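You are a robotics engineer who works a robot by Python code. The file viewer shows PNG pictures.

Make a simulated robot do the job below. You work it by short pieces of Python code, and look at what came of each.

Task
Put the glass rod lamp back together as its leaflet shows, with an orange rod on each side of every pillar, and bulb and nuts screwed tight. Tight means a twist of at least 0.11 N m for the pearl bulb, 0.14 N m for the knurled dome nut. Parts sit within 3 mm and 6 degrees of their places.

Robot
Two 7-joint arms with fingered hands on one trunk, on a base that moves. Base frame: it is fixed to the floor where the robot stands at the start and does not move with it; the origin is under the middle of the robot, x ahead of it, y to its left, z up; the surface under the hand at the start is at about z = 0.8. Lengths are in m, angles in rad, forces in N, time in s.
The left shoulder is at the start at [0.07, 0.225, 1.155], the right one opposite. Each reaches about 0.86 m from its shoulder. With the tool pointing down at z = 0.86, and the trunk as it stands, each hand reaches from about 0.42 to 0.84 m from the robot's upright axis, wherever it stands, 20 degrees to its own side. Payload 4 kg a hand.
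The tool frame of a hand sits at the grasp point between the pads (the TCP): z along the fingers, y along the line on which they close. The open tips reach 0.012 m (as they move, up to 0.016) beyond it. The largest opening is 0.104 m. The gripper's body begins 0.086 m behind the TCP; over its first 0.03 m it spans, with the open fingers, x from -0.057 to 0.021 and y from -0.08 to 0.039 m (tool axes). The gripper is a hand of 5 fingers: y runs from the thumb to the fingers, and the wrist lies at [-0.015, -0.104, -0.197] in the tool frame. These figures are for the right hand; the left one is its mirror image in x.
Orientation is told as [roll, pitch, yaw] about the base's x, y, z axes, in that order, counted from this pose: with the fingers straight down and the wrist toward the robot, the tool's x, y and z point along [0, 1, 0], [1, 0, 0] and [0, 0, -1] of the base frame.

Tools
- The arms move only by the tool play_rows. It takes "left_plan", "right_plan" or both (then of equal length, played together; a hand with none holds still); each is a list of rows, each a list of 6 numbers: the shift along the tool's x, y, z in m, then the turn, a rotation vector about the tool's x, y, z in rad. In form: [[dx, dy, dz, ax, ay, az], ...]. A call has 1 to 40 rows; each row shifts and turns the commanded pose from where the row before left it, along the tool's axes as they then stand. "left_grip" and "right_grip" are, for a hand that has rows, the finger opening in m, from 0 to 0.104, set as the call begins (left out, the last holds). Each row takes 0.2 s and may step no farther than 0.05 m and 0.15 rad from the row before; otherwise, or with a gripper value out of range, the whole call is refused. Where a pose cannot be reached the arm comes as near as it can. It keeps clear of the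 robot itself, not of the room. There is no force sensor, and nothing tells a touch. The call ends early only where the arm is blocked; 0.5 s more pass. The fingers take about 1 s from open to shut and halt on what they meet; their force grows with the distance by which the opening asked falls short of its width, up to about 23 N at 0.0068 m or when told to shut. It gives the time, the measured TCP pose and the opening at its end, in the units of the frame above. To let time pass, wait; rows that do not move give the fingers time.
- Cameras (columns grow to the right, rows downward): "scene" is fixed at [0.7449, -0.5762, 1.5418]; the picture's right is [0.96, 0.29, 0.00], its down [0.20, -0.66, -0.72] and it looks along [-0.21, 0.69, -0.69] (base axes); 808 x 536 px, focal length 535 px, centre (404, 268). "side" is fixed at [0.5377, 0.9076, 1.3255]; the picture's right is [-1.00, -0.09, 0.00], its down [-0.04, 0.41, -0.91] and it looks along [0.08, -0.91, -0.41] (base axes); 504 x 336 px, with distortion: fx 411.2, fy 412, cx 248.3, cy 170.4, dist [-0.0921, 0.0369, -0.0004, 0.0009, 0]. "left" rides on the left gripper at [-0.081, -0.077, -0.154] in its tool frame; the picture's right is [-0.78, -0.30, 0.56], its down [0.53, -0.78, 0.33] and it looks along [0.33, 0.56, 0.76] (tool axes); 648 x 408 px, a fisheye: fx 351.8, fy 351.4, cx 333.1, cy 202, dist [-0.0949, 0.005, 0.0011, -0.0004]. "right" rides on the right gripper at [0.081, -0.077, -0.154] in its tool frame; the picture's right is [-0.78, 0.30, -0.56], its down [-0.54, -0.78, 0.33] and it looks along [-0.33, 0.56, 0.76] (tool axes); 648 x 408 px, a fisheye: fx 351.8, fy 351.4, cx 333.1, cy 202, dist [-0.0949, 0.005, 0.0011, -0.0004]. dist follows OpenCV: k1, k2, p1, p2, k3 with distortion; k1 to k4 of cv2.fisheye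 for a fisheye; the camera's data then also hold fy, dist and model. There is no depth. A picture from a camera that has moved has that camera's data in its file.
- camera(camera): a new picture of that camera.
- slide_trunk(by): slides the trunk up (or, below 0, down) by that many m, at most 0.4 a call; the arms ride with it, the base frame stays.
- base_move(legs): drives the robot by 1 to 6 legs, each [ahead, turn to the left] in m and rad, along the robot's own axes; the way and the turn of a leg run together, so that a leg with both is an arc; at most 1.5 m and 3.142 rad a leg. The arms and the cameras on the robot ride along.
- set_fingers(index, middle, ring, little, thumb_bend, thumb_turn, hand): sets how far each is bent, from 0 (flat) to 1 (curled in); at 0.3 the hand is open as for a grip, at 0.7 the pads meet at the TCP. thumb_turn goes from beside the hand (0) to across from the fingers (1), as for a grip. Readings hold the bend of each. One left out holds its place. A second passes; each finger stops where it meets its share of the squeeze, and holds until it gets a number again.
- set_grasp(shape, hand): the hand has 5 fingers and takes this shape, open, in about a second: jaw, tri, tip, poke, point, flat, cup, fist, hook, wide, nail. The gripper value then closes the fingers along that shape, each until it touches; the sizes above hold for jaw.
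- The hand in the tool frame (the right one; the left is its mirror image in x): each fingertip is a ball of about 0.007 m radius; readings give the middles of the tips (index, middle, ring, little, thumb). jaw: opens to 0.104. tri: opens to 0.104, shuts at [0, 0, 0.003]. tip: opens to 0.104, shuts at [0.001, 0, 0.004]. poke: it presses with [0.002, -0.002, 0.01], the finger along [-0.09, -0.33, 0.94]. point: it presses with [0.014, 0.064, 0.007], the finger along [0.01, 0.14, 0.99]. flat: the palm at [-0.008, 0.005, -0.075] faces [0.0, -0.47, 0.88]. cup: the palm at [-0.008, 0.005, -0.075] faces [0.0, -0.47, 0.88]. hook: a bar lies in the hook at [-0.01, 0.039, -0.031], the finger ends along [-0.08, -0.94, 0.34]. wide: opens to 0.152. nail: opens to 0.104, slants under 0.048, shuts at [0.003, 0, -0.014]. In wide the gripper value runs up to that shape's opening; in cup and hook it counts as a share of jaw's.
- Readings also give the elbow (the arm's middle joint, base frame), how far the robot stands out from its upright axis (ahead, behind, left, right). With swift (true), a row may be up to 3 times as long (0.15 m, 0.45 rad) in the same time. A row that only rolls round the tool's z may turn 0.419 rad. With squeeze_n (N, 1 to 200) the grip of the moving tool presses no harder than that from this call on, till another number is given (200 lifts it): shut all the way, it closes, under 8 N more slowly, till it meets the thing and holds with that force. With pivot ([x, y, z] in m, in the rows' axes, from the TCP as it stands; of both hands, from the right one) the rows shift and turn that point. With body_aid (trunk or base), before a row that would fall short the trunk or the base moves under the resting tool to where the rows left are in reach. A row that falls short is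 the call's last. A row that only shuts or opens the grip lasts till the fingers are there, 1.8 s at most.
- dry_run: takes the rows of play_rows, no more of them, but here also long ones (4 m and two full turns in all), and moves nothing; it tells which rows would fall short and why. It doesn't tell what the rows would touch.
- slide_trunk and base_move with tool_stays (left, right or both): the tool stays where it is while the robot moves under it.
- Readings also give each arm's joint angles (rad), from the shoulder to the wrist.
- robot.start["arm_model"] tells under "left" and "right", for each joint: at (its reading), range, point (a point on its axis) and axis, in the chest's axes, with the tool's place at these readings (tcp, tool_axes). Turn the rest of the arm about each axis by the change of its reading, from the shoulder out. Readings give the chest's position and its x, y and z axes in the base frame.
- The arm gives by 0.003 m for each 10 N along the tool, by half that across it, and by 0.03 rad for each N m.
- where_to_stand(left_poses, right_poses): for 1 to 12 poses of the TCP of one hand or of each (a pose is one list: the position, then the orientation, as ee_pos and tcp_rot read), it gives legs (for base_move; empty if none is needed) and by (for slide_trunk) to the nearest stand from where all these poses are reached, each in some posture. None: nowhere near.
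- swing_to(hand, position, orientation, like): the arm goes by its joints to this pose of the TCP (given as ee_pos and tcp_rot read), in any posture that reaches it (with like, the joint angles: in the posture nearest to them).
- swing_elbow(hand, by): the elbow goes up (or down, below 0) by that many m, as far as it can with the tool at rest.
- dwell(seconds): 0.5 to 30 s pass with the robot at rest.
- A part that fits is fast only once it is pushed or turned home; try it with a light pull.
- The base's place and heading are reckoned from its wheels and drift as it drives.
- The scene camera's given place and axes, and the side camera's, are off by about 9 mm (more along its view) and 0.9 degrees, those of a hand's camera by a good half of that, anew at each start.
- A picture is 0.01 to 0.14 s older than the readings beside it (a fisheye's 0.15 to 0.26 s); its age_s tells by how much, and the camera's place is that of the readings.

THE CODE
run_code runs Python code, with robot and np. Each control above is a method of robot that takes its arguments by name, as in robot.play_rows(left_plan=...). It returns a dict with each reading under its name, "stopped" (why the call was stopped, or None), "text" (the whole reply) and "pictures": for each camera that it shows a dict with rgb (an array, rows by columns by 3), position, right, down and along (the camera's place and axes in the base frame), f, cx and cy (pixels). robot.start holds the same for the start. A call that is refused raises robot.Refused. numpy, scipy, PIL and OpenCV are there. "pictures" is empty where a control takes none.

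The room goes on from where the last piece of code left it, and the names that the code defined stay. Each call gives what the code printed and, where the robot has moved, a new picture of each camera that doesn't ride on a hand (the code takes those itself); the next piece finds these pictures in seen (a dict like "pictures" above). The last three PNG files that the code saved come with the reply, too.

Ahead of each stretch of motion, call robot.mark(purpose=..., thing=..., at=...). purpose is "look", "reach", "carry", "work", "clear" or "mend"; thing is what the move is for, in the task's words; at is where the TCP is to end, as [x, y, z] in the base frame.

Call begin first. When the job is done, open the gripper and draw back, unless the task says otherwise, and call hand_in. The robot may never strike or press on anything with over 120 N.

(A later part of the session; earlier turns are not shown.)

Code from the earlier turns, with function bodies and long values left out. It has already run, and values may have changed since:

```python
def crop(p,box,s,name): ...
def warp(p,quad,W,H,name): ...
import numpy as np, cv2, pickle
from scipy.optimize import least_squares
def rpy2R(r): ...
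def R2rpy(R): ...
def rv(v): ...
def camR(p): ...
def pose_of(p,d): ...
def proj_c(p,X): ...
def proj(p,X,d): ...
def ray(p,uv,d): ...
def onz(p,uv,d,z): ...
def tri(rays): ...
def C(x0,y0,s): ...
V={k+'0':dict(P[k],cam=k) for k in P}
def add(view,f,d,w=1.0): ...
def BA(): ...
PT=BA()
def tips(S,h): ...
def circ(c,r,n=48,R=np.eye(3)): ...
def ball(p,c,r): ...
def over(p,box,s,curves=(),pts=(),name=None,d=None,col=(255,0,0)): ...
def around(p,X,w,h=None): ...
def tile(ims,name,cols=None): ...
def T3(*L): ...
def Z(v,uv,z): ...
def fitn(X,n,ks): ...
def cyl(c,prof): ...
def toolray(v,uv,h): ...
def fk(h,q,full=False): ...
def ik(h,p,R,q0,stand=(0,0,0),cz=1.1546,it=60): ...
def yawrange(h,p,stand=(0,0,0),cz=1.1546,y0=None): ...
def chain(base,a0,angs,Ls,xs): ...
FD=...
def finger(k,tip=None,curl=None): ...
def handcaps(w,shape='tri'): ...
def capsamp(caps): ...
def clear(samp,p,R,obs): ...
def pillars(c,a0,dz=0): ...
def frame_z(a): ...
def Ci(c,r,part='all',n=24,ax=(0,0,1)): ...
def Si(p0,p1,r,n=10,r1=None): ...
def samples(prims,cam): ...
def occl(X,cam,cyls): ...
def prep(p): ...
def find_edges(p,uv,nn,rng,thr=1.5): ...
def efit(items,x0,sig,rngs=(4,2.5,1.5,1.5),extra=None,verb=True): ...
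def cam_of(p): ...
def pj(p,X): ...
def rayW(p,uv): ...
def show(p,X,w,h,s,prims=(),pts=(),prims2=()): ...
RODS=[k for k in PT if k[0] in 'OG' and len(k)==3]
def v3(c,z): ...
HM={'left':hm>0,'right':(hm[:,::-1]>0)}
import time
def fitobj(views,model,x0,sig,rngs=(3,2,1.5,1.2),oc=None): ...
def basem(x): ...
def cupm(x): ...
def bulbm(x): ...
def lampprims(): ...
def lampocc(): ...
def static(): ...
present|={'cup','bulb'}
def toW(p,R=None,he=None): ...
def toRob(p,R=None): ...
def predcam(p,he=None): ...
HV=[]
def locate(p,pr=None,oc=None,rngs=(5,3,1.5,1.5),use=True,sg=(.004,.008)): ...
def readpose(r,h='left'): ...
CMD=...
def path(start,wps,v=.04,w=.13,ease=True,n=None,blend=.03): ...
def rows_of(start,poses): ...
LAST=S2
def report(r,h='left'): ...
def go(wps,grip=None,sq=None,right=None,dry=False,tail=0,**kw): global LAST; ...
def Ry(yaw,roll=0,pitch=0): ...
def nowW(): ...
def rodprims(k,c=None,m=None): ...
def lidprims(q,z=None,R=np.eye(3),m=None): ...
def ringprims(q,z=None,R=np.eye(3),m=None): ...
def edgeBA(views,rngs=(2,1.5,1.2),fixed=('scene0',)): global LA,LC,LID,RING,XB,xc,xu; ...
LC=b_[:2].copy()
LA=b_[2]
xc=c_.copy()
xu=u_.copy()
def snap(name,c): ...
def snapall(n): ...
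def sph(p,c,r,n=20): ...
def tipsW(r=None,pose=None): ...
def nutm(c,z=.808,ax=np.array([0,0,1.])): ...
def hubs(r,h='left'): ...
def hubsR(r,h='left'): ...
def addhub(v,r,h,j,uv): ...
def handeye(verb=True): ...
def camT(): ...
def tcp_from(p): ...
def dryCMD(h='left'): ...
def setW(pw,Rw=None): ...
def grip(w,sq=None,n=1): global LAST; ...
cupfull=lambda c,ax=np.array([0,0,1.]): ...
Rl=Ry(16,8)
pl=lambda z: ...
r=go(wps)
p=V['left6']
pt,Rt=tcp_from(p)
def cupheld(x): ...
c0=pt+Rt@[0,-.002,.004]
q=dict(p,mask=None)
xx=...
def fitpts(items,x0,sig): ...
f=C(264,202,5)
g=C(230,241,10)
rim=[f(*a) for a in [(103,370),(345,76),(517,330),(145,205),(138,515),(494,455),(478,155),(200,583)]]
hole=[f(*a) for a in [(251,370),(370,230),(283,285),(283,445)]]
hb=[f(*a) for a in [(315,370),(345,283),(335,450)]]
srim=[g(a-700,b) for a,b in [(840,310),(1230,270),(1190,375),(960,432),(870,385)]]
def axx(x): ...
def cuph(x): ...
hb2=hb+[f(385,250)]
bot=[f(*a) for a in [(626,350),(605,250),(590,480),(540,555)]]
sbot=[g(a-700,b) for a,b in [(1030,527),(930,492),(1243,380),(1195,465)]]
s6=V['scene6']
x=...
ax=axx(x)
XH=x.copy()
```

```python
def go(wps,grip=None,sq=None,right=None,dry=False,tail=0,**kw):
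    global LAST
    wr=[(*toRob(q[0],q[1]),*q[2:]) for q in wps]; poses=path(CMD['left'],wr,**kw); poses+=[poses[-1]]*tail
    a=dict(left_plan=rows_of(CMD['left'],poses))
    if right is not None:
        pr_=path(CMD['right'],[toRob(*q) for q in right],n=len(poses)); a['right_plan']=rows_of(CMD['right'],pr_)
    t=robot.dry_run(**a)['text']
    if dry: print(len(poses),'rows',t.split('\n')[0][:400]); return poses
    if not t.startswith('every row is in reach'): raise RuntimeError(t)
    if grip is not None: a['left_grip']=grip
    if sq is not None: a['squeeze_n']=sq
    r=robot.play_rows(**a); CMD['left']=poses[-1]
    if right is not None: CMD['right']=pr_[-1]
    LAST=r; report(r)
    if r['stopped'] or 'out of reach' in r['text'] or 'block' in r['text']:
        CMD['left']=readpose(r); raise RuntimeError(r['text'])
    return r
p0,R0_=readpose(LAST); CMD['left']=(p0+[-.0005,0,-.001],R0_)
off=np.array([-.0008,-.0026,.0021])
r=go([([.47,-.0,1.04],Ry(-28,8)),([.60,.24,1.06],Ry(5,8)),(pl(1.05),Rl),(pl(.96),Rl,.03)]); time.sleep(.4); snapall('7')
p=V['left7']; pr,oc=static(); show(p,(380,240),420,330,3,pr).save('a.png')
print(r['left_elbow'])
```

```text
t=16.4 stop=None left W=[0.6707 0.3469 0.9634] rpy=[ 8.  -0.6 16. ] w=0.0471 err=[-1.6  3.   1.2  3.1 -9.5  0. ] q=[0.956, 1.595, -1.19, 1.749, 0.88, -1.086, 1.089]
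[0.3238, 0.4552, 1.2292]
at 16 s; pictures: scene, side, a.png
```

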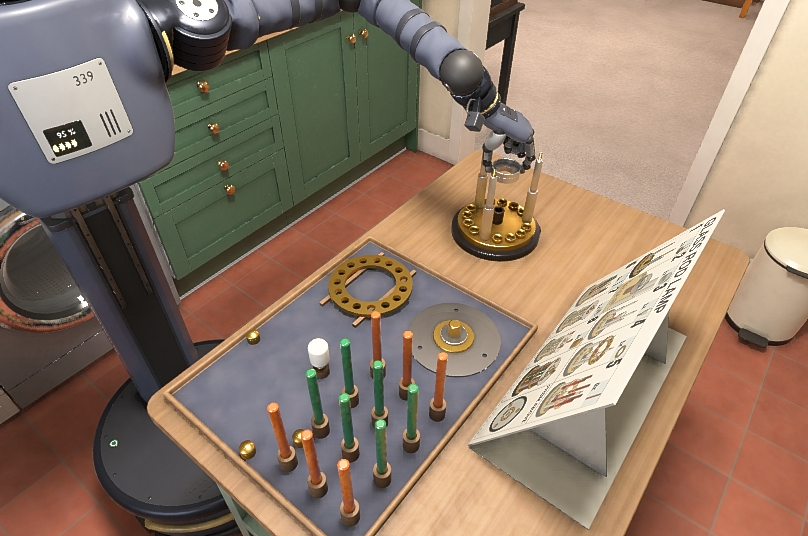

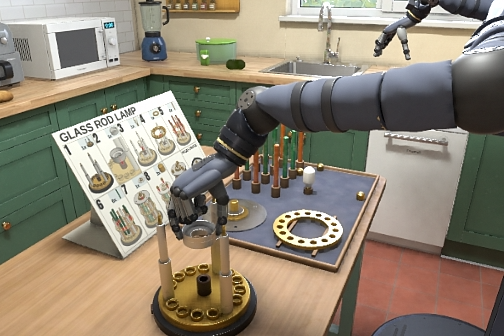

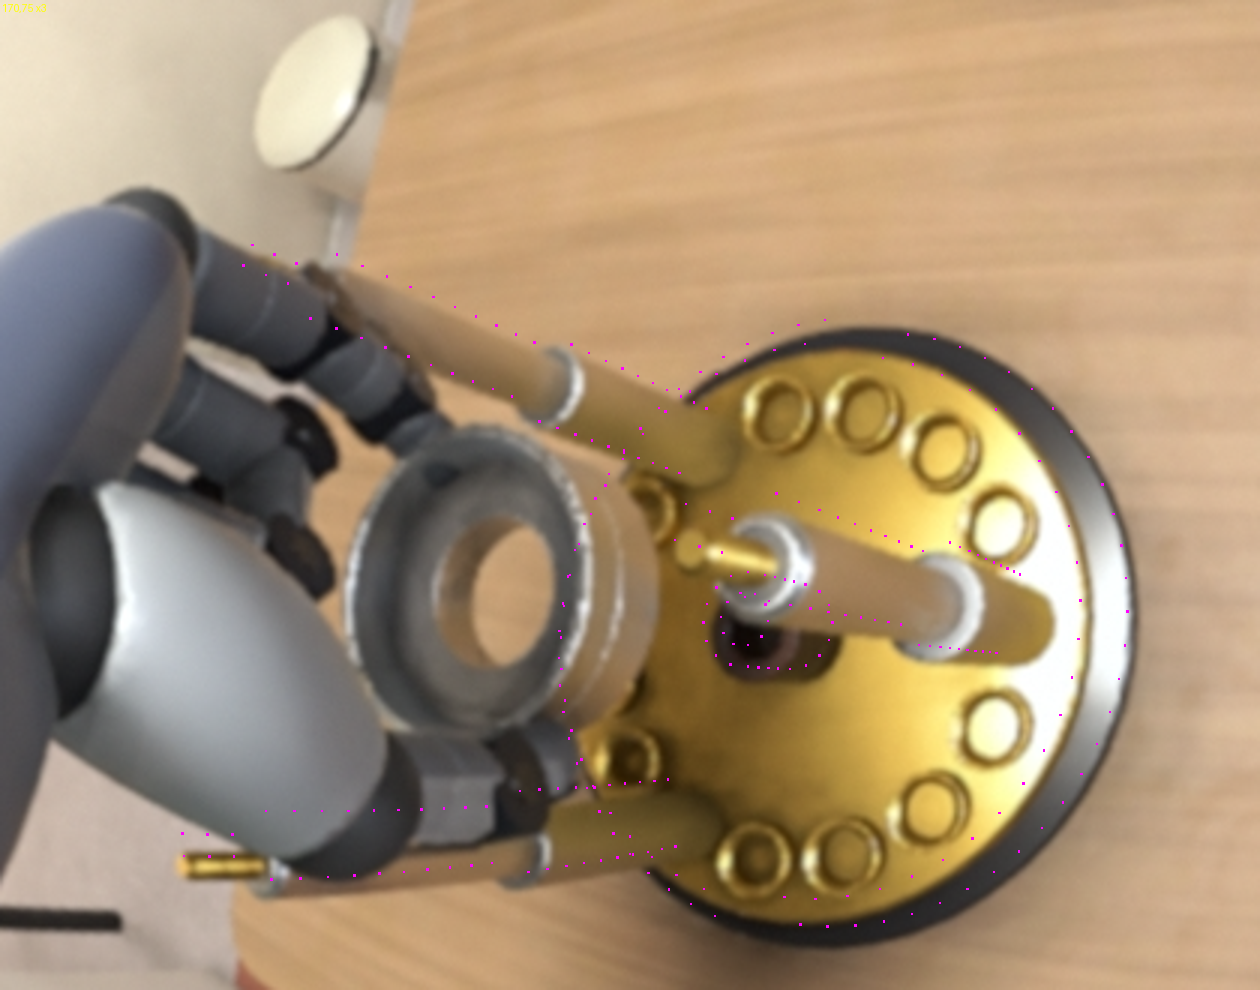

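```python
def slot(i,c=None,a=None):
    c=LC if c is None else c; a=(LA if a is None else a)+i*2*np.pi/15
    return np.array([c[0]+.064*np.cos(a),c[1]+.064*np.sin(a)])
p=V['left7']; m=HM['left'].astype(np.uint8).copy(); cv2.circle(m,(337,270),56,1,-1); p['mask']=m>0
print(locate(p,rngs=(9,6,3,2,1.5),sg=(.005,.005))); 
pt,Rt=tcp_from(p); print('visual',pt,np.degrees(R2rpy(Rt)))
handeye()
pt,Rt=tcp_from(p); print('visual',pt,np.degrees(R2rpy(Rt)),'read',toW(readpose(LAST)[0]),'cmd',nowW()[0],dryCMD())
x0=XH.copy(); x0[:3]=pt+Rt@off; x0[3:5]=0
V['tmp']=dict(p,mask=None)
def cuph2(x):
    a=axx(x); return [Ci(x[:3]+.0078*a,.0288,'all',40,a),Ci(x[:3]-.0022*a,.014,'far',10,a),Ci(x[:3]-.0122*a,.014,'far',10,a),Ci(x[:3]-.0022*a,.014,'near',10,a),Ci(x[:3]-.0112*a,.0286,'near',16,a)]
x,sd=fitobj(['tmp','side7','scene7'],cuph2,x0[:5],[.002]*3+[.03]*2,rngs=(3,2,1.5)); print(x,(x[:3]-pt)@Rt,'cup-lamp',x[:2]-LC)
pr=lampprims()+[Ci(v3(slot(i),.840),.0075,'all',10) for i in range(15) if i%5]
show(p,(400,260),330,240,4,pr,prims2=cuph2(x)).save('a.png')
tile([show(V[v],v3(LC,.95),110,130,6,prims2=cuph2(x)) for v in ['scene7','side7']],'b.png')
```

```text
fit [(149, 0.32)]
(array([ 0.004 ,  0.0014, -0.0018,  0.0049, -0.0019,  0.0004]), array([0.0002, 0.0004, 0.0004, 0.0015, 0.0008, 0.0008]))
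visual [0.6738 0.3474 0.9608] [ 8.272  -0.7291 16.1823]
G [-0.0055  0.0054  0.0026 -0.0008 -0.0001  0.0066] +- [0.0012 0.0012 0.0014 0.0015 0.0015 0.0029]
s 0.0032 +- 0.0025
left [ 0.0035 -0.0018  0.0032  0.0002 -0.0032  0.0012] +- [0.0011 0.0013 0.0014 0.0025 0.002  0.0024]
d [0.0468 0.0358] +- [0.0028 0.004 ]
  res left [-1.7  0.6  0.9 -0.8 -0.7 -0.9]
  res right [-0.2 -0.4  1.   0.4 -1.   0.8]
  res left [-0.3 -2.2  2.8  7.   4.1  4.6]
  res left [ 0.3  1.8 -0.  -2.1  0.1 -1.1]
  res left [ 1.4 -0.3 -1.2  4.4 -1.8  0.4]
  hubs [array([ 0.2, -1.2]), array([1. , 0.3]), array([-0.4,  0.2])] tips [array([0.7, 1.5])]
visual [0.6725 0.3468 0.9615] [ 8.2497 -0.7052 16.0302] read [0.6721 0.3485 0.9632] cmd [0.6737 0.3455 0.962 ] [-0.0008  0.0006  0.0014]
  fit [(72, 0.28), (83, 0.46), (85, 0.3)]
[ 0.6712  0.3449  0.96    0.0016 -0.0242] [-0.0016 -0.0018  0.0013] cup-lamp [0.0013 0.0022]
at 16 s; pictures: scene, side, a.png, b.png
```

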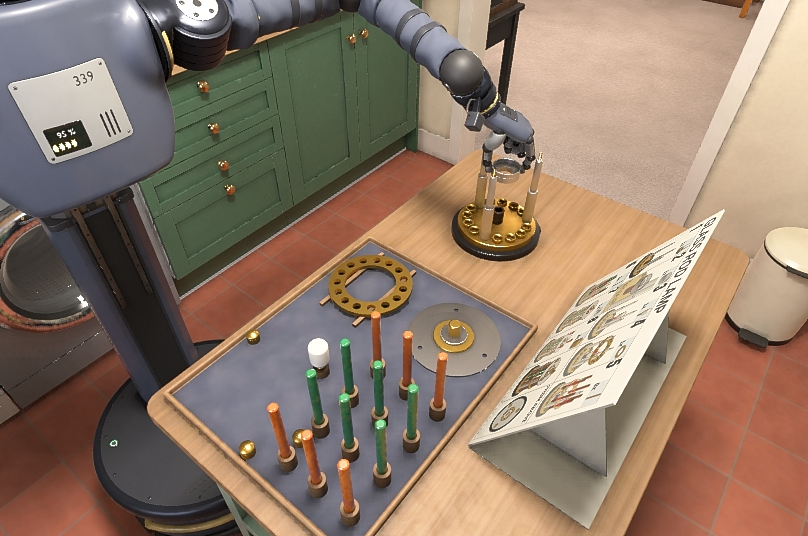

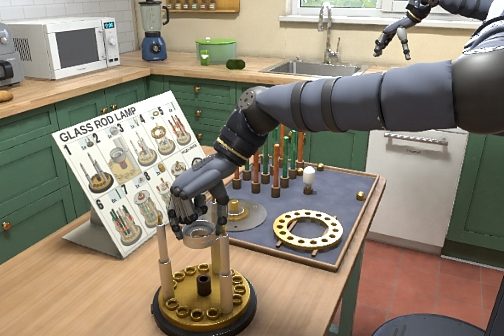

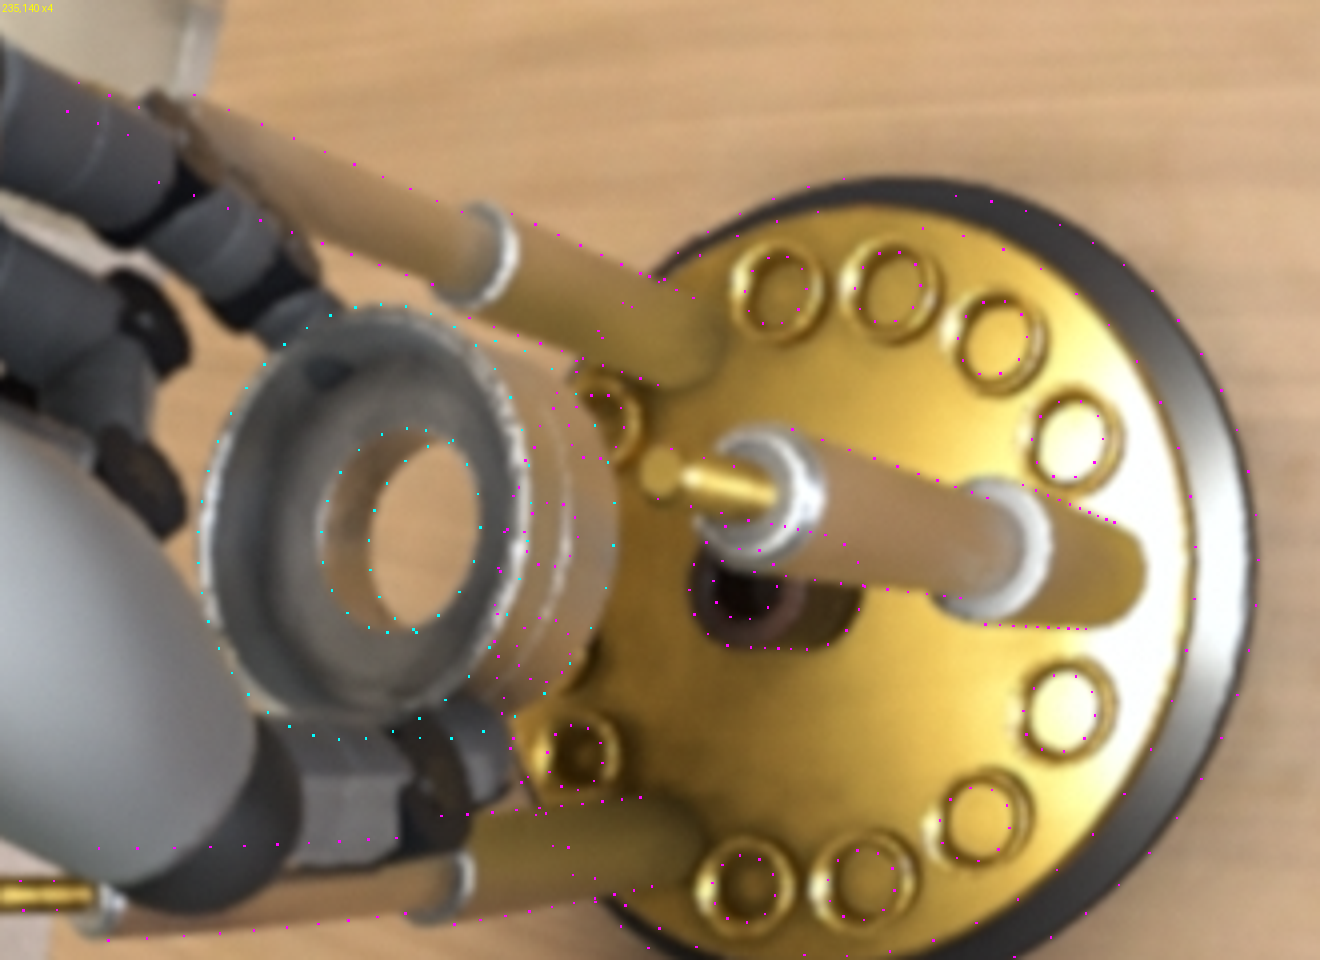

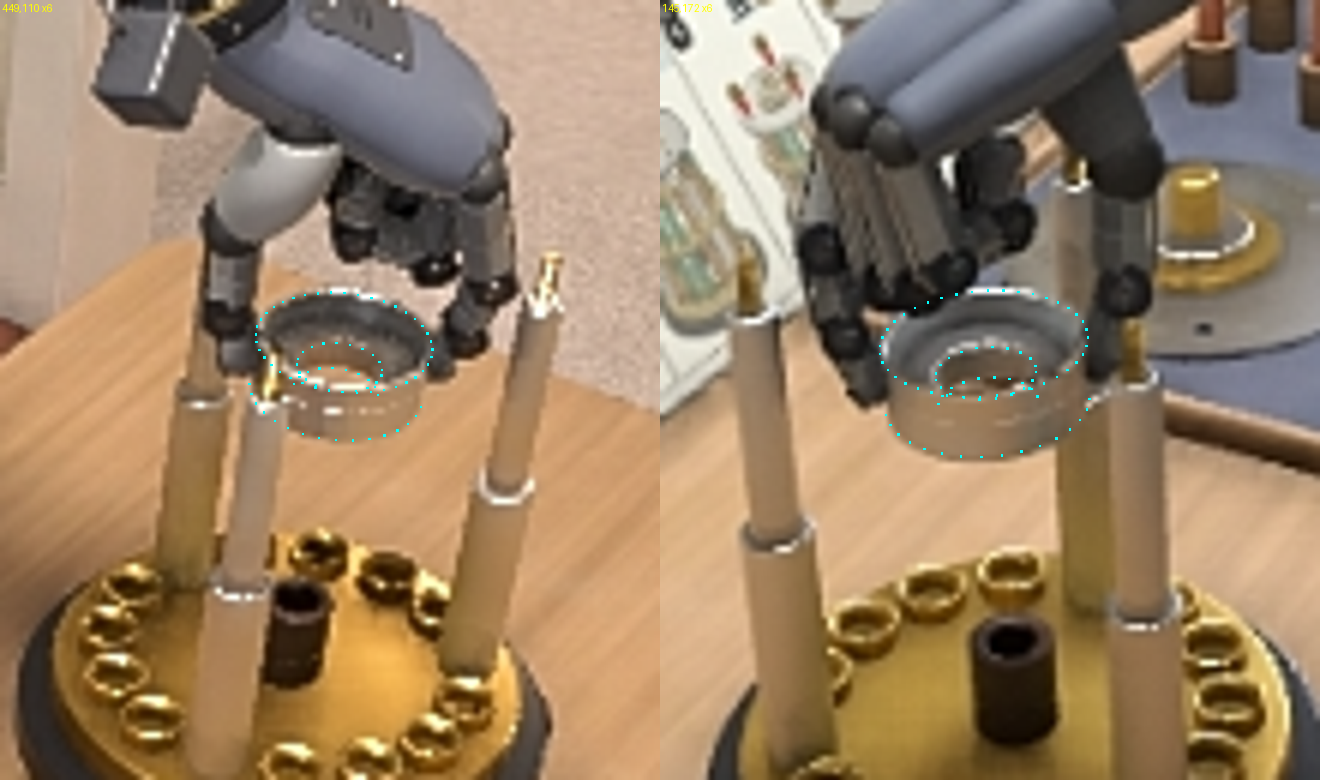

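```python
HV[:]=[p for p in HV if p is not V['left3']]; handeye(False)
def rel(d,dR=None,**kw):
    p,R=nowW(); return go([(p+d,R if dR is None else dR@R)],**kw)
d=np.r_[LC-x[:2],0.880-x[2]]; p,R=nowW()
r=go([(p+[d[0],d[1],-.02],R),(p+d,R)],v=.02); time.sleep(.4); snapall('8')
p=V['left8']; p['mask']=m>0; print(locate(p,rngs=(5,3,2,1.5),sg=(.003,.003))); pt,Rt=tcp_from(p)
V['tmp']=dict(p,mask=None); x0[:3]=pt+Rt@[-.0016,-.0018,.0013]
x,sd=fitobj(['tmp','side8','scene8'],cuph2,x0[:5],[.002]*3+[.03]*2,rngs=(3,2,1.5)); print(x,(x[:3]-pt)@Rt,'cup-lamp',x[:2]-LC)
show(p,(300,260),400,290,3,lampprims(),prims2=cuph2(x)).save('a.png')
tile([show(V[v],v3(LC,.93),120,150,5,prims2=cuph2(x)) for v in ['scene8','side8']],'b.png')
```

```text
t=17.9 stop=None left W=[0.6702 0.3444 0.8844] rpy=[ 8.2 -0.6 15.8] w=0.0466 err=[-2.7  1.2  2.4  5.1 -8.9  0. ] q=[0.838, 1.511, -1.272, 1.672, 0.738, -0.948, 1.25]
  fit [(102, 0.25)]
(array([ 0.0022,  0.0009,  0.0011,  0.0026, -0.0011,  0.0031]), array([0.0002, 0.0002, 0.0003, 0.0012, 0.0009, 0.0007]))
  fit [(33, 0.43), (81, 0.64), (72, 0.62)]
[0.6703 0.3433 0.8821 0.0329 0.0004] [-0.0013 -0.0015  0.0024] cup-lamp [0.0004 0.0006]
at 18 s; pictures: scene, side, a.png, b.png
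```

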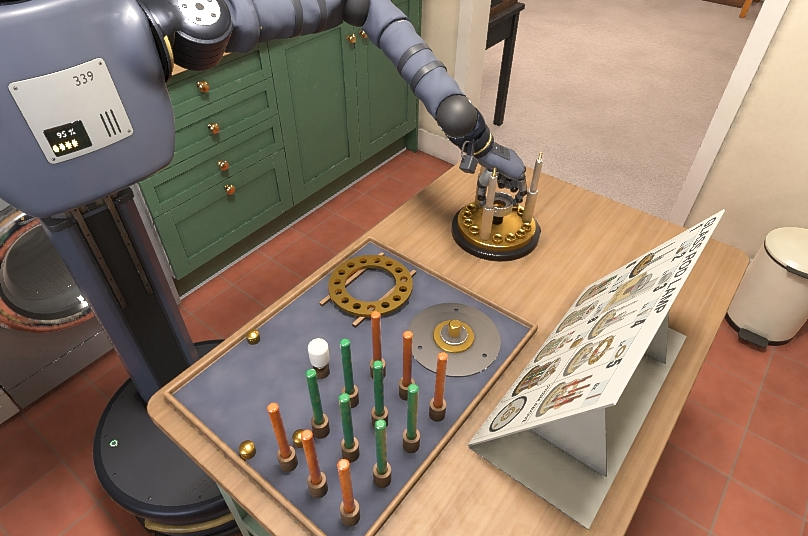

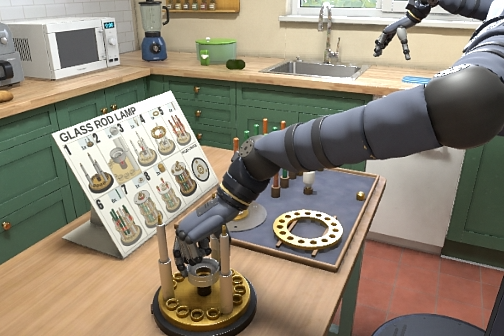

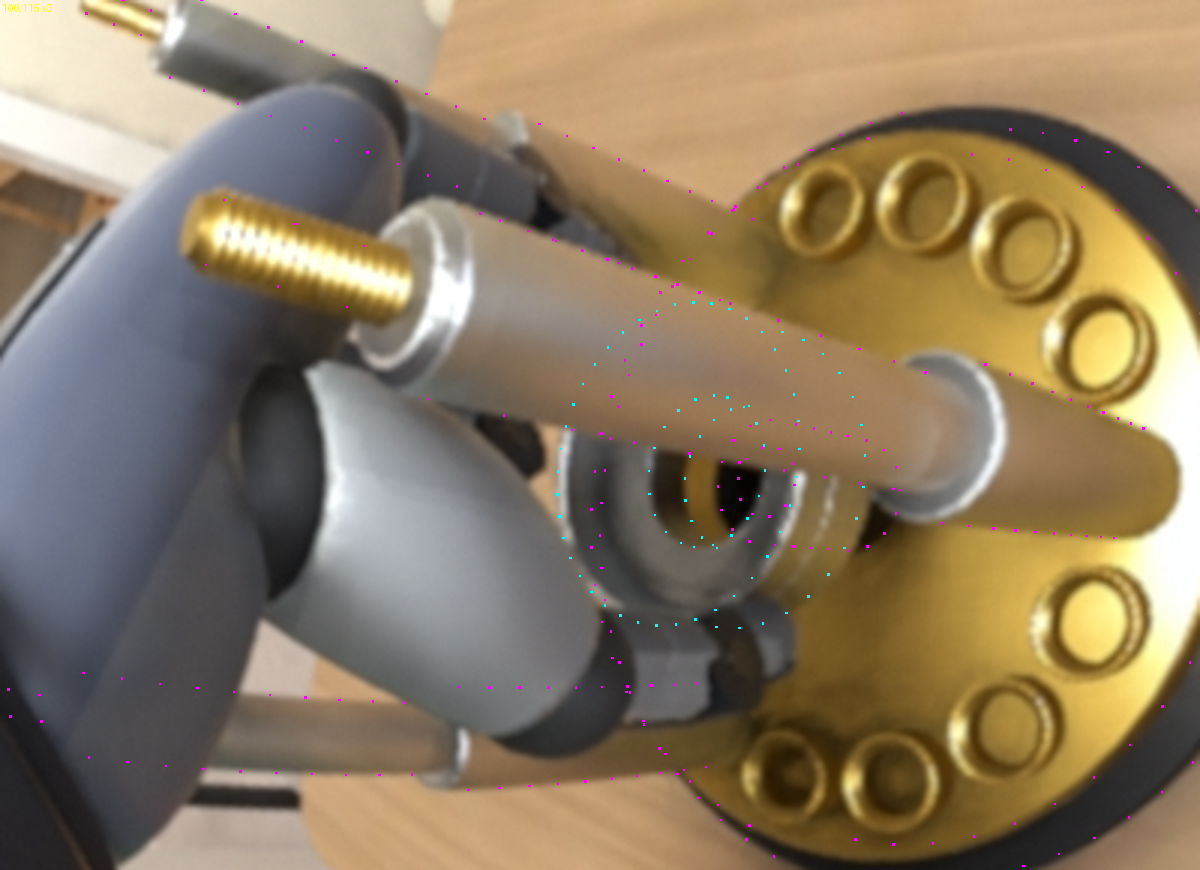

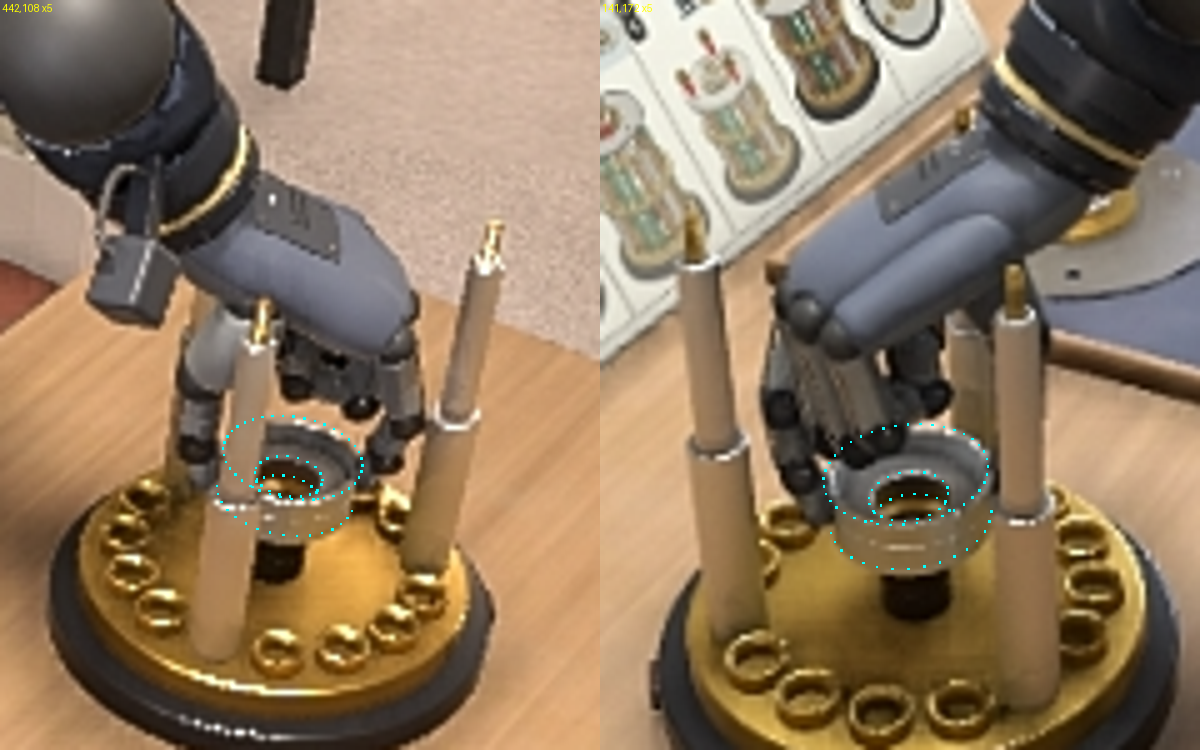

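```python
p,R=nowW(); d=np.r_[LC-x[:2],0.8462-x[2]]
r=go([(p+[d[0],d[1],-.005],R),(p+d,R)],v=.009); time.sleep(.3); snapall('9')
robot.mark(purpose='clear',thing='reflector cup',at=[float(a) for a in toRob(p+d+[0,0,.18])])
r=grip(.066,n=2); time.sleep(.3); snapall('10')
tile([show(V[v],v3(LC,.90),110,130,4) for v in ['scene9','side9','scene10','side10']],'b.png')
obsr=[(k,*PT[k][:2],.0065,.958) for k in RODS]
obs=pillars(LC,LA)
for shape in ['tri','tip']:
  sps=[capsamp(handcaps(w,shape)) for w in (.028,.044)]
  for z in [.905,.915]:
    print(shape,z,[(yaw,int(1000*min(clear(sp,v3(LC,z)-Ry(yaw)@[.002,0,0],Ry(yaw),obs) for sp in sps)[0])) for yaw in range(-60,80,10)])
sp=capsamp(handcaps(.055,'tri')); print([(yaw,clear(sp,v3(xu,.87),Ry(yaw),obsr)) for yaw in range(-60,40,20)])
```

```text
t=19.4 stop=None left W=[0.671  0.3444 0.8499] rpy=[ 8.1 -0.6 15.8] w=0.0466 err=[ -1.6   1.7   3.7   3.4 -10.4   0. ] q=[0.789, 1.457, -1.295, 1.607, 0.677, -0.89, 1.309]
t=21.0 stop=None left W=[0.6713 0.3455 0.8466] rpy=[ 8.1 -0.6 15.8] w=0.0691 err=[-1.3  2.8  0.5  3.1 -9.5  0. ] q=[0.787, 1.457, -1.297, 1.607, 0.674, -0.888, 1.312]
  tips [[0.0002, 0.0398, 0.0046], [0.0086, -0.0041, -0.0467], [0.0246, -0.0073, -0.0571], [0.0368, -0.0079, -0.062], [-0.0002, -0.0418, 0.003]] [0.44, 0.93, 0.96, 0.97, 0.43, 1.0]
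tri 0.905 [(-60, 0), (-50, -1), (-40, 2), (-30, 5), (-20, 8), (-10, 6), (0, 1), (10, 1), (20, 5), (30, 7), (40, 6), (50, 4), (60, 0), (70, -1)]
tri 0.915 [(-60, 0), (-50, -1), (-40, 2), (-30, 6), (-20, 8), (-10, 6), (0, 1), (10, 1), (20, 5), (30, 8), (40, 6), (50, 5), (60, 0), (70, -1)]
tip 0.905 [(-60, 0), (-50, -1), (-40, 2), (-30, 5), (-20, 8), (-10, 13), (0, 11), (10, 10), (20, 8), (30, 7), (40, 6), (50, 4), (60, 0), (70, -1)]
tip 0.915 [(-60, 0), (-50, -1), (-40, 2), (-30, 6), (-20, 8), (-10, 13), (0, 16), (10, 16), (20, 11), (30, 8), (40, 6), (50, 5), (60, 0), (70, -1)]
[(-60, (0.0157, 'm1', 'G10')), (-40, (0.0102, 'm1', 'G10')), (-20, (0.02, 'm1', 'G10')), (0, (0.0271, 'm1', 'O00')), (20, (0.0324, 'm1', 'O00'))]
at 21 s; pictures: scene, side, b.png
```

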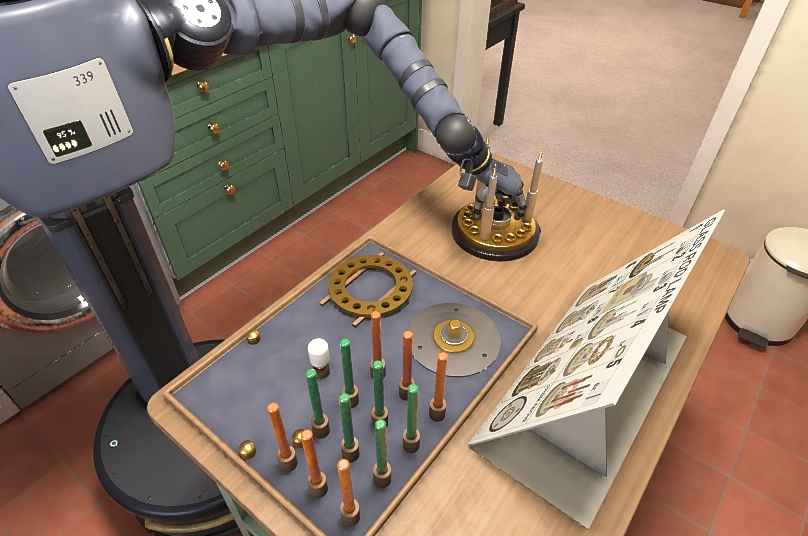

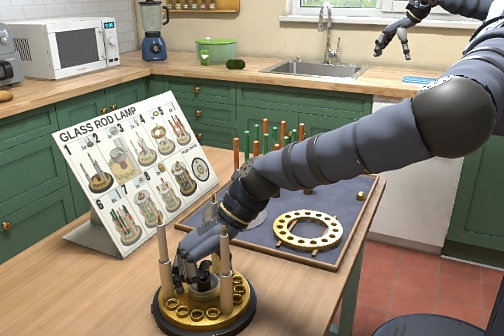

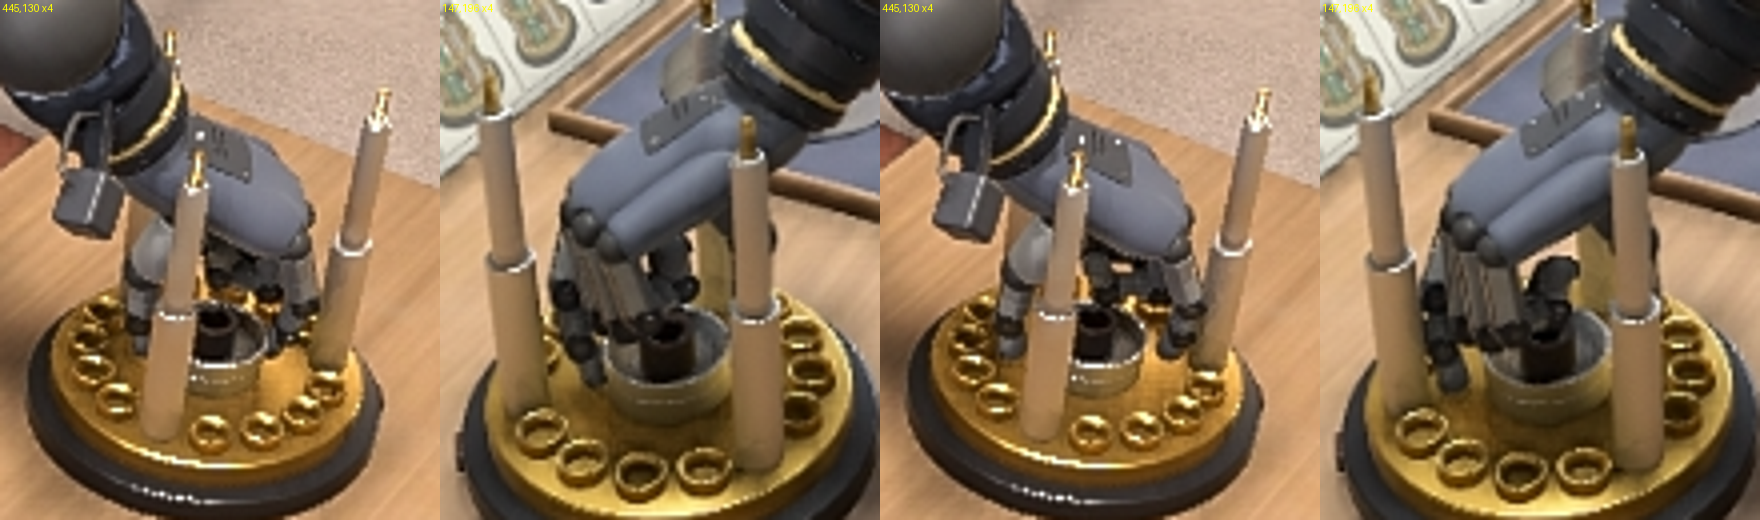

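```python
_hc=handcaps
def handcaps(w,shape='tri'):
    return _hc(w,shape)+[('heel',np.array([.012,-.03,-.118]),np.array([.012,-.075,-.138]),.02)]
for shape in ['tip','tri']:
  sps=[capsamp(handcaps(w,shape)) for w in (.026,.040)]
  for roll in [0,3,5,7]:
    for z in [.905,.912]:
        cl=[min(clear(sp,v3(LC,z)-Ry(yaw,roll)@[0.0 if shape=='tip' else .002,-.002,0],Ry(yaw,roll),obs) for sp in sps) for yaw in range(-60,60,4)]
        print(shape,roll,z,min(cl),-60+4*int(np.argmin([c[0] for c in cl])),[int(1000*c[0]) for c in cl[::2]])
```

```text
tip 0 0.905 (-0.0042, 'l1', 'C') -52 [0, -4, -2, 2, 3, 6, 10, 13, 11, 10, 8, 7, 5, 4, 2]
tip 0 0.912 (-0.004, 'l1', 'C') -52 [0, -4, -2, 2, 3, 6, 10, 14, 14, 15, 11, 7, 6, 4, 3]
tip 3 0.905 (-0.001, 'l1', 'C') -48 [2, 0, 0, 3, 5, 6, 10, 14, 14, 14, 13, 10, 7, 6, 5]
tip 3 0.912 (-0.001, 'l1', 'C') -48 [2, 0, 0, 3, 5, 6, 10, 14, 14, 16, 13, 10, 7, 6, 5]
tip 5 0.905 (0.0005, 'l1', 'C') -48 [4, 1, 0, 3, 6, 7, 10, 14, 15, 16, 14, 11, 8, 5, 4]
tip 5 0.912 (0.0005, 'l1', 'C') -48 [4, 1, 0, 3, 6, 7, 10, 14, 15, 16, 14, 12, 9, 6, 4]
tip 7 0.905 (0.002, 'l1', 'C') -48 [4, 2, 2, 4, 8, 8, 10, 14, 15, 16, 12, 8, 5, 4, 3]
tip 7 0.912 (0.002, 'l1', 'C') -48 [4, 2, 2, 4, 8, 8, 10, 14, 15, 16, 14, 10, 6, 4, 3]
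tri 0 0.905 (-0.0024, 'l1', 'C') -48 [0, -2, -1, 3, 4, 6, 7, 2, 0, 1, 5, 8, 7, 6, 4]
tri 0 0.912 (-0.0022, 'l1', 'C') -48 [1, -2, -1, 3, 4, 6, 7, 2, 0, 1, 5, 9, 7, 6, 5]
tri 3 0.905 (0.0001, 'm1', 'C') 8 [4, 1, 1, 4, 7, 7, 9, 3, 0, 0, 3, 9, 9, 6, 5]
tri 3 0.912 (0.0001, 'm1', 'C') 8 [4, 1, 1, 4, 7, 7, 9, 3, 0, 0, 3, 9, 9, 6, 5]
tri 5 0.905 (0.0004, 'm1', 'C') 8 [4, 3, 2, 4, 8, 8, 9, 4, 1, 0, 3, 8, 6, 4, 4]
tri 5 0.912 (0.0004, 'm1', 'C') 8 [4, 3, 2, 4, 8, 8, 10, 4, 1, 0, 3, 8, 7, 4, 4]
tri 7 0.905 (0.0005, 'm1', 'C') 12 [3, 4, 3, 5, 9, 9, 9, 6, 2, 0, 2, 6, 4, 2, 3]
tri 7 0.912 (0.0005, 'm1', 'C') 12 [3, 4, 3, 5, 9, 9, 10, 6, 2, 0, 2, 6, 5, 3, 3]
at 21 s; pictures: none, as the robot has not moved
```

```python
def tray(v,uv,pose):
    c,d=rayW(V[v],uv); return (c-pose[0])@pose[1],d@pose[1]
P3=(np.array([.3140,-.1878,.8792]),Ry(-55,8)); P7=tcp_from(V['left7']); P8=tcp_from(V['left8'])
def capprims(p,pose,caps,sel):
    o=[]
    for n,a,b,r in caps:
        if n in sel: o+=[sph(p,pose[0]+pose[1]@a,r,16),sph(p,pose[0]+pose[1]@b,r,16)]
    return o
caps=handcaps(.06,'tip'); ims=[]
for v,ps,w in [('scene3',P3,90),('side7',P7,90)]:
    ims.append(show(V[v],ps[0]+ps[1]@[.02,0,-.06],w,w,9,capprims(V[v],ps,caps,['l1','r1','m1','i1'])))
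tile(ims,'a.png')
```

```text
at 21 s; pictures: a.png
```

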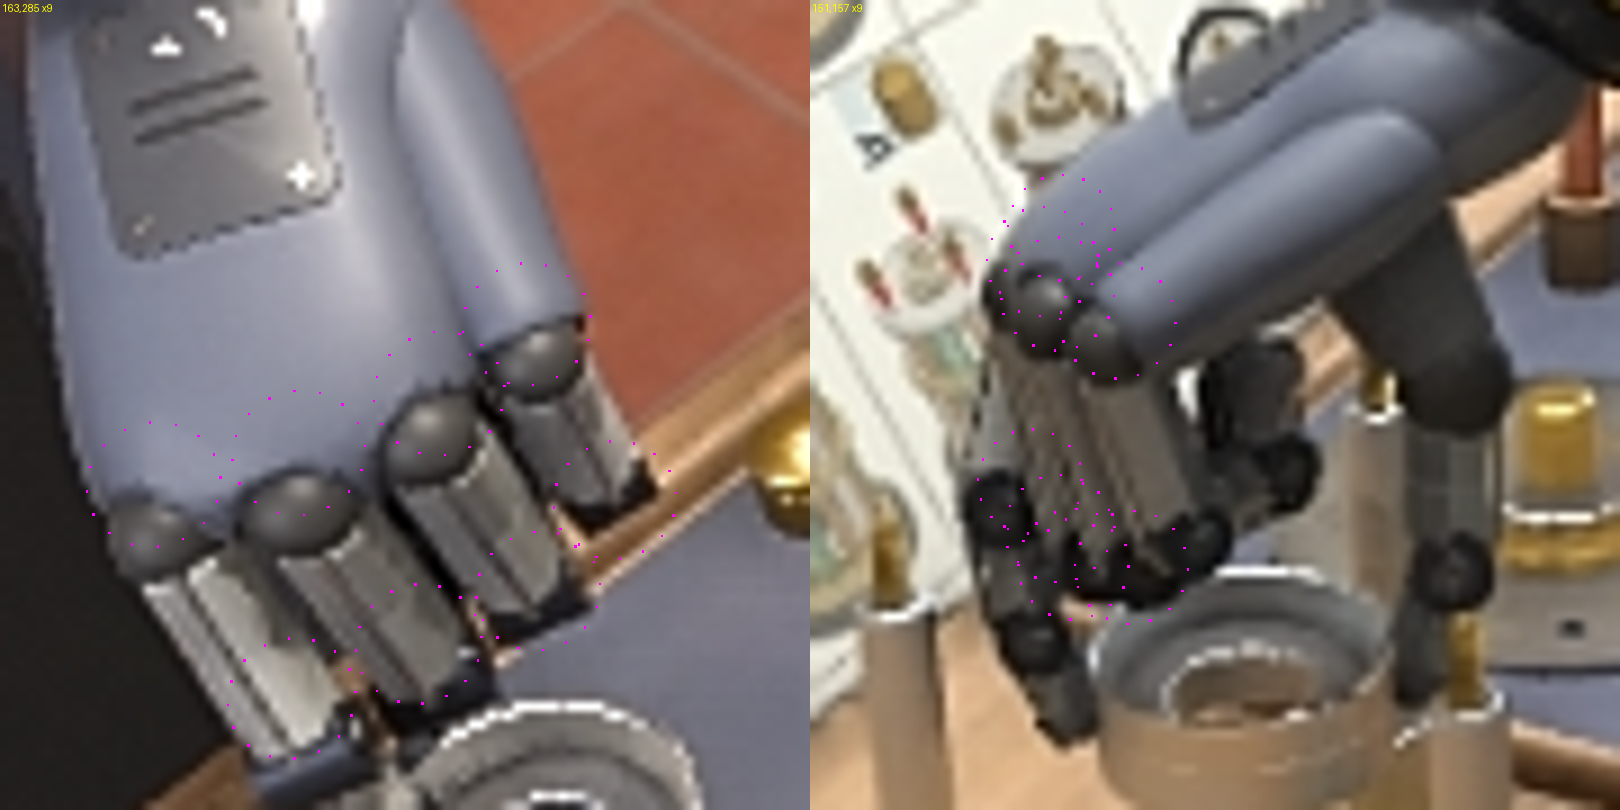

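```python
FD.update({'i':((-.010,.026,-.082),(.046,.025,.017),(-.006,-.003,0)),'m':((.012,.029,-.082),(.048,.031,.017),(.011,.010,.009)),
    'r':((.033,.027,-.082),(.048,.031,.017),(.030,.027,.025)),'l':((.048,.018,-.082),(.043,.022,.017),(.044,.040,.037))}); A0=np.radians(42)
handeye(False)
p,R=nowW(); setW(p+[-.0015,.0015,.0015])
p,R=nowW(); Rb=Ry(5,5); offb=np.array([0,-.002,.004]); pb=v3(xu,.865)-Rb@offb
robot.mark(purpose='reach',thing='pearl bulb',at=[float(a) for a in toRob(pb)])
r=go([(p+[0,0,.04],R,.02),(p+[0,0,.20],R,.035),([.58,.2,1.06],Ry(12,6)),([.45,-.08,1.02],Rb),(pb+[0,0,.055],Rb,.035)])
time.sleep(.4); snapall('11'); p=V['left11']; print(locate(p,rngs=(6,4,2,1.5),sg=(.003,.004)))
pt,Rt=tcp_from(p); print('visual',pt,np.degrees(R2rpy(Rt)),'cmd',nowW()[0])
def bulbfull(c,a=np.array([0,0,1.])):
    # c: point on the axis at the shoulder (0.875 in the holder)
    return [Si(c-.003*a,c-.027*a,.016,7),Ci(c,.016,'near',8,a),Ci(c-.028*a,.016,'near',8,a)]
show(p,(380,240),400,300,3,static()[0]+bulbfull(v3(xu,.875))).save('a.png')
tile([show(V[v],v3(LC,.87),100,90,6,cuph2(np.r_[LC,.8452,0,0])) for v in ['scene11','side11']],'b.png')
```

```text
reset by [-1.5  1.5  1.5]
t=26.1 stop=None left W=[ 0.4641 -0.1164  0.9206] rpy=[ 5.4 -0.3  5.2] w=0.0691 err=[ 1.  -0.7 -3.4  7.3 -3.8  3.3] q=[1.55, 0.41, -1.902, 2.0, 0.925, -1.721, 2.175]
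  fit [(321, 0.24)]
(array([-0.0009, -0.0003,  0.0017,  0.0006,  0.0027, -0.0001]), array([0.0001, 0.0001, 0.0001, 0.0004, 0.0005, 0.0003]))
visual [ 0.4644 -0.1168  0.9229] [ 5.4441 -0.2094  5.4016] cmd [ 0.4632 -0.1157  0.924 ]
at 26 s; pictures: scene, side, a.png, b.png
```

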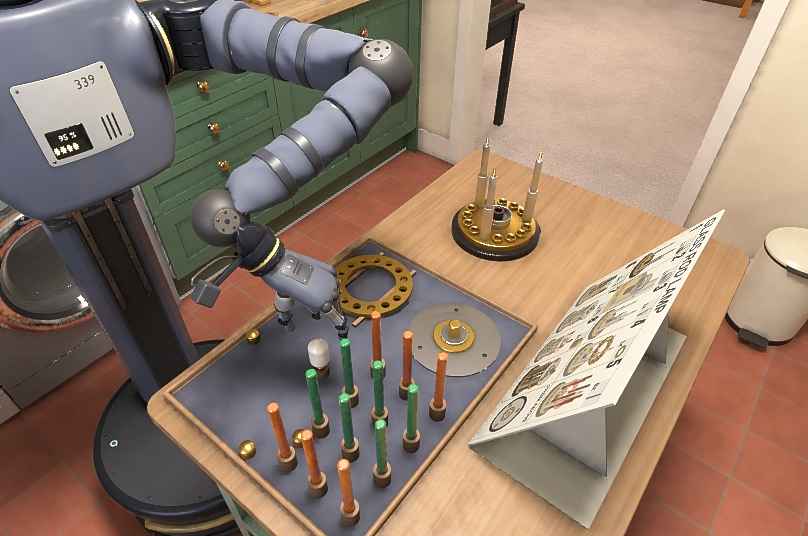

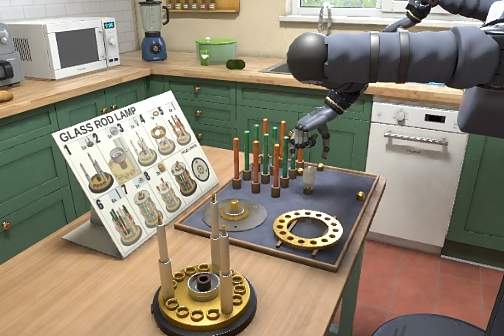

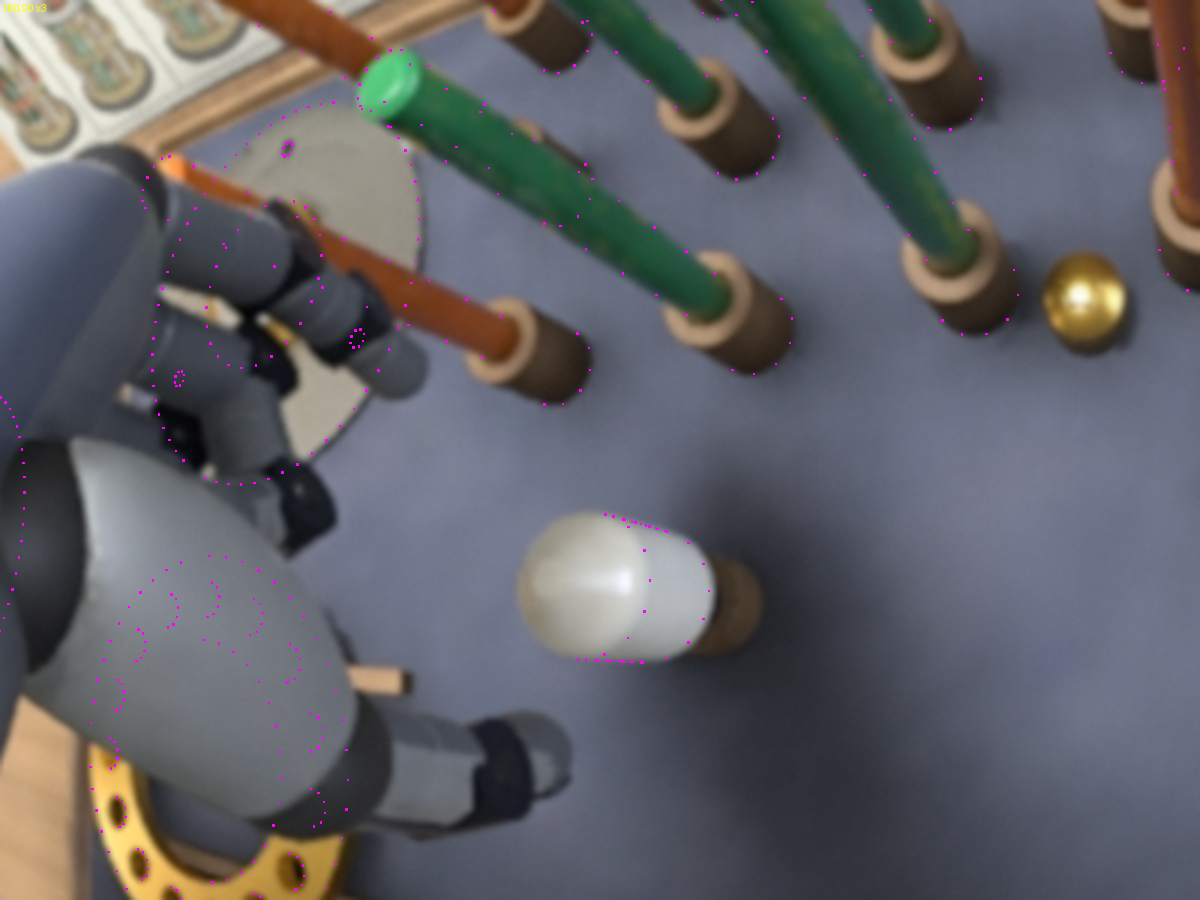

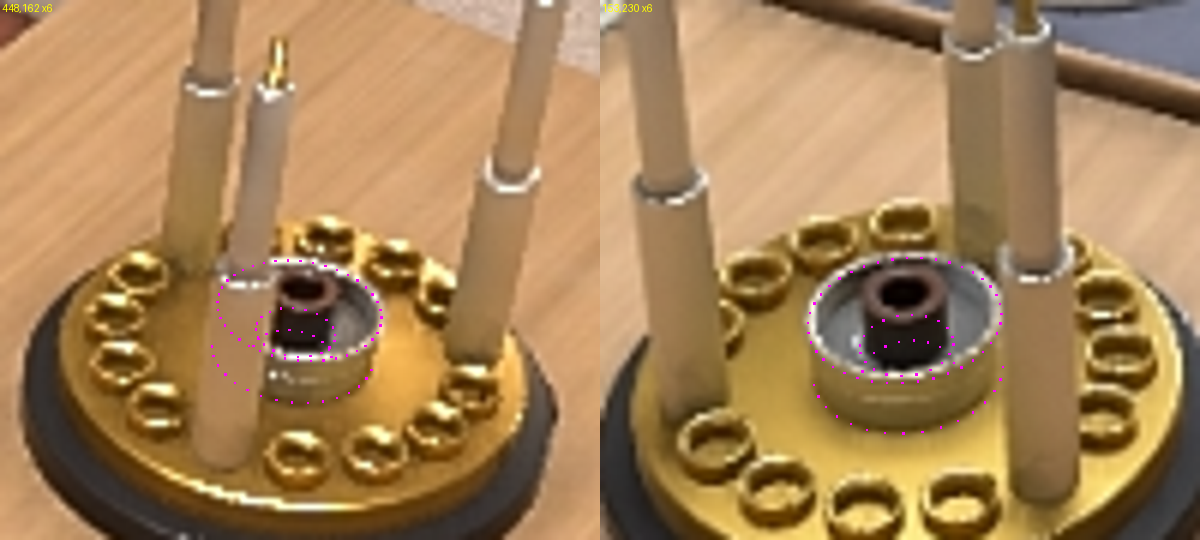

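```python
handeye(False); pt,Rt=tcp_from(V['left11']); setW(pt)
pb=v3(xu,.867)-Rb@offb
r=go([(pb+[0,0,.025],Rb),(pb,Rb)],v=.018,grip=.05); time.sleep(.3); p=snap('left12','left'); print(locate(p,rngs=(4,2,1.5),sg=(.003,.004)))
pt,Rt=tcp_from(p); d=(v3(xu,.867)-pt)@Rt; print('bulb in tool',d)
if abs(d[0])<.0015:
    r=grip(0,12); time.sleep(.3); snapall('13'); present.discard('bulb')
    robot.mark(purpose='carry',thing='pearl bulb',at=[float(a) for a in toRob(v3(LC,.92))])
    p0,R=nowW(); r=go([(p0+[0,0,.045],R)],v=.012); time.sleep(.4); snapall('14')
    tile([show(V[v],(345,270),150,130,4) for v in ['left12','left13','left14']],'a.png')
    tile([show(V[v],v3(xu,.89),70,90,8) for v in ['scene14','side14']],'b.png')
```

```text
reset by [ 1.7 -1.  -1.5]
t=27.4 stop=None left W=[ 0.4642 -0.1147  0.8692] rpy=[ 5.3 -0.2  5.1] w=0.047 err=[ 1.   1.1 -1.7  6.  -3.5  2.6] q=[1.447, 0.387, -1.972, 1.932, 0.812, -1.66, 2.211]
  fit [(281, 0.24)]
(array([ 0.0014, -0.0013,  0.0017, -0.0004, -0.0014, -0.0006]), array([0.0001, 0.0001, 0.0002, 0.0004, 0.0006, 0.0003]))
bulb in tool [ 0.0013 -0.0027  0.0037]
t=28.7 stop=None left W=[ 0.4643 -0.1146  0.8695] rpy=[ 5.3 -0.3  5.1] w=0.0269 err=[ 1.1  1.2 -1.4  6.2 -5.5  2.6] q=[1.447, 0.387, -1.972, 1.934, 0.812, -1.66, 2.213]
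  tips [[-0.0007, 0.0192, 0.0045], [0.0092, -0.0045, -0.049], [0.0252, -0.007, -0.0566], [0.0357, -0.0073, -0.0634], [-0.0006, -0.0206, 0.0034]] [0.6, 0.94, 0.96, 0.98, 0.59, 1.0]
t=30.1 stop=None left W=[ 0.4638 -0.1148  0.9155] rpy=[ 5.3 -0.3  5.1] w=0.0267 err=[ 0.7  1.  -0.5  6.2 -5.5  2.6] q=[1.513, 0.414, -1.906, 1.995, 0.888, -1.721, 2.18]
at 30 s; pictures: scene, side, a.png, b.png
```

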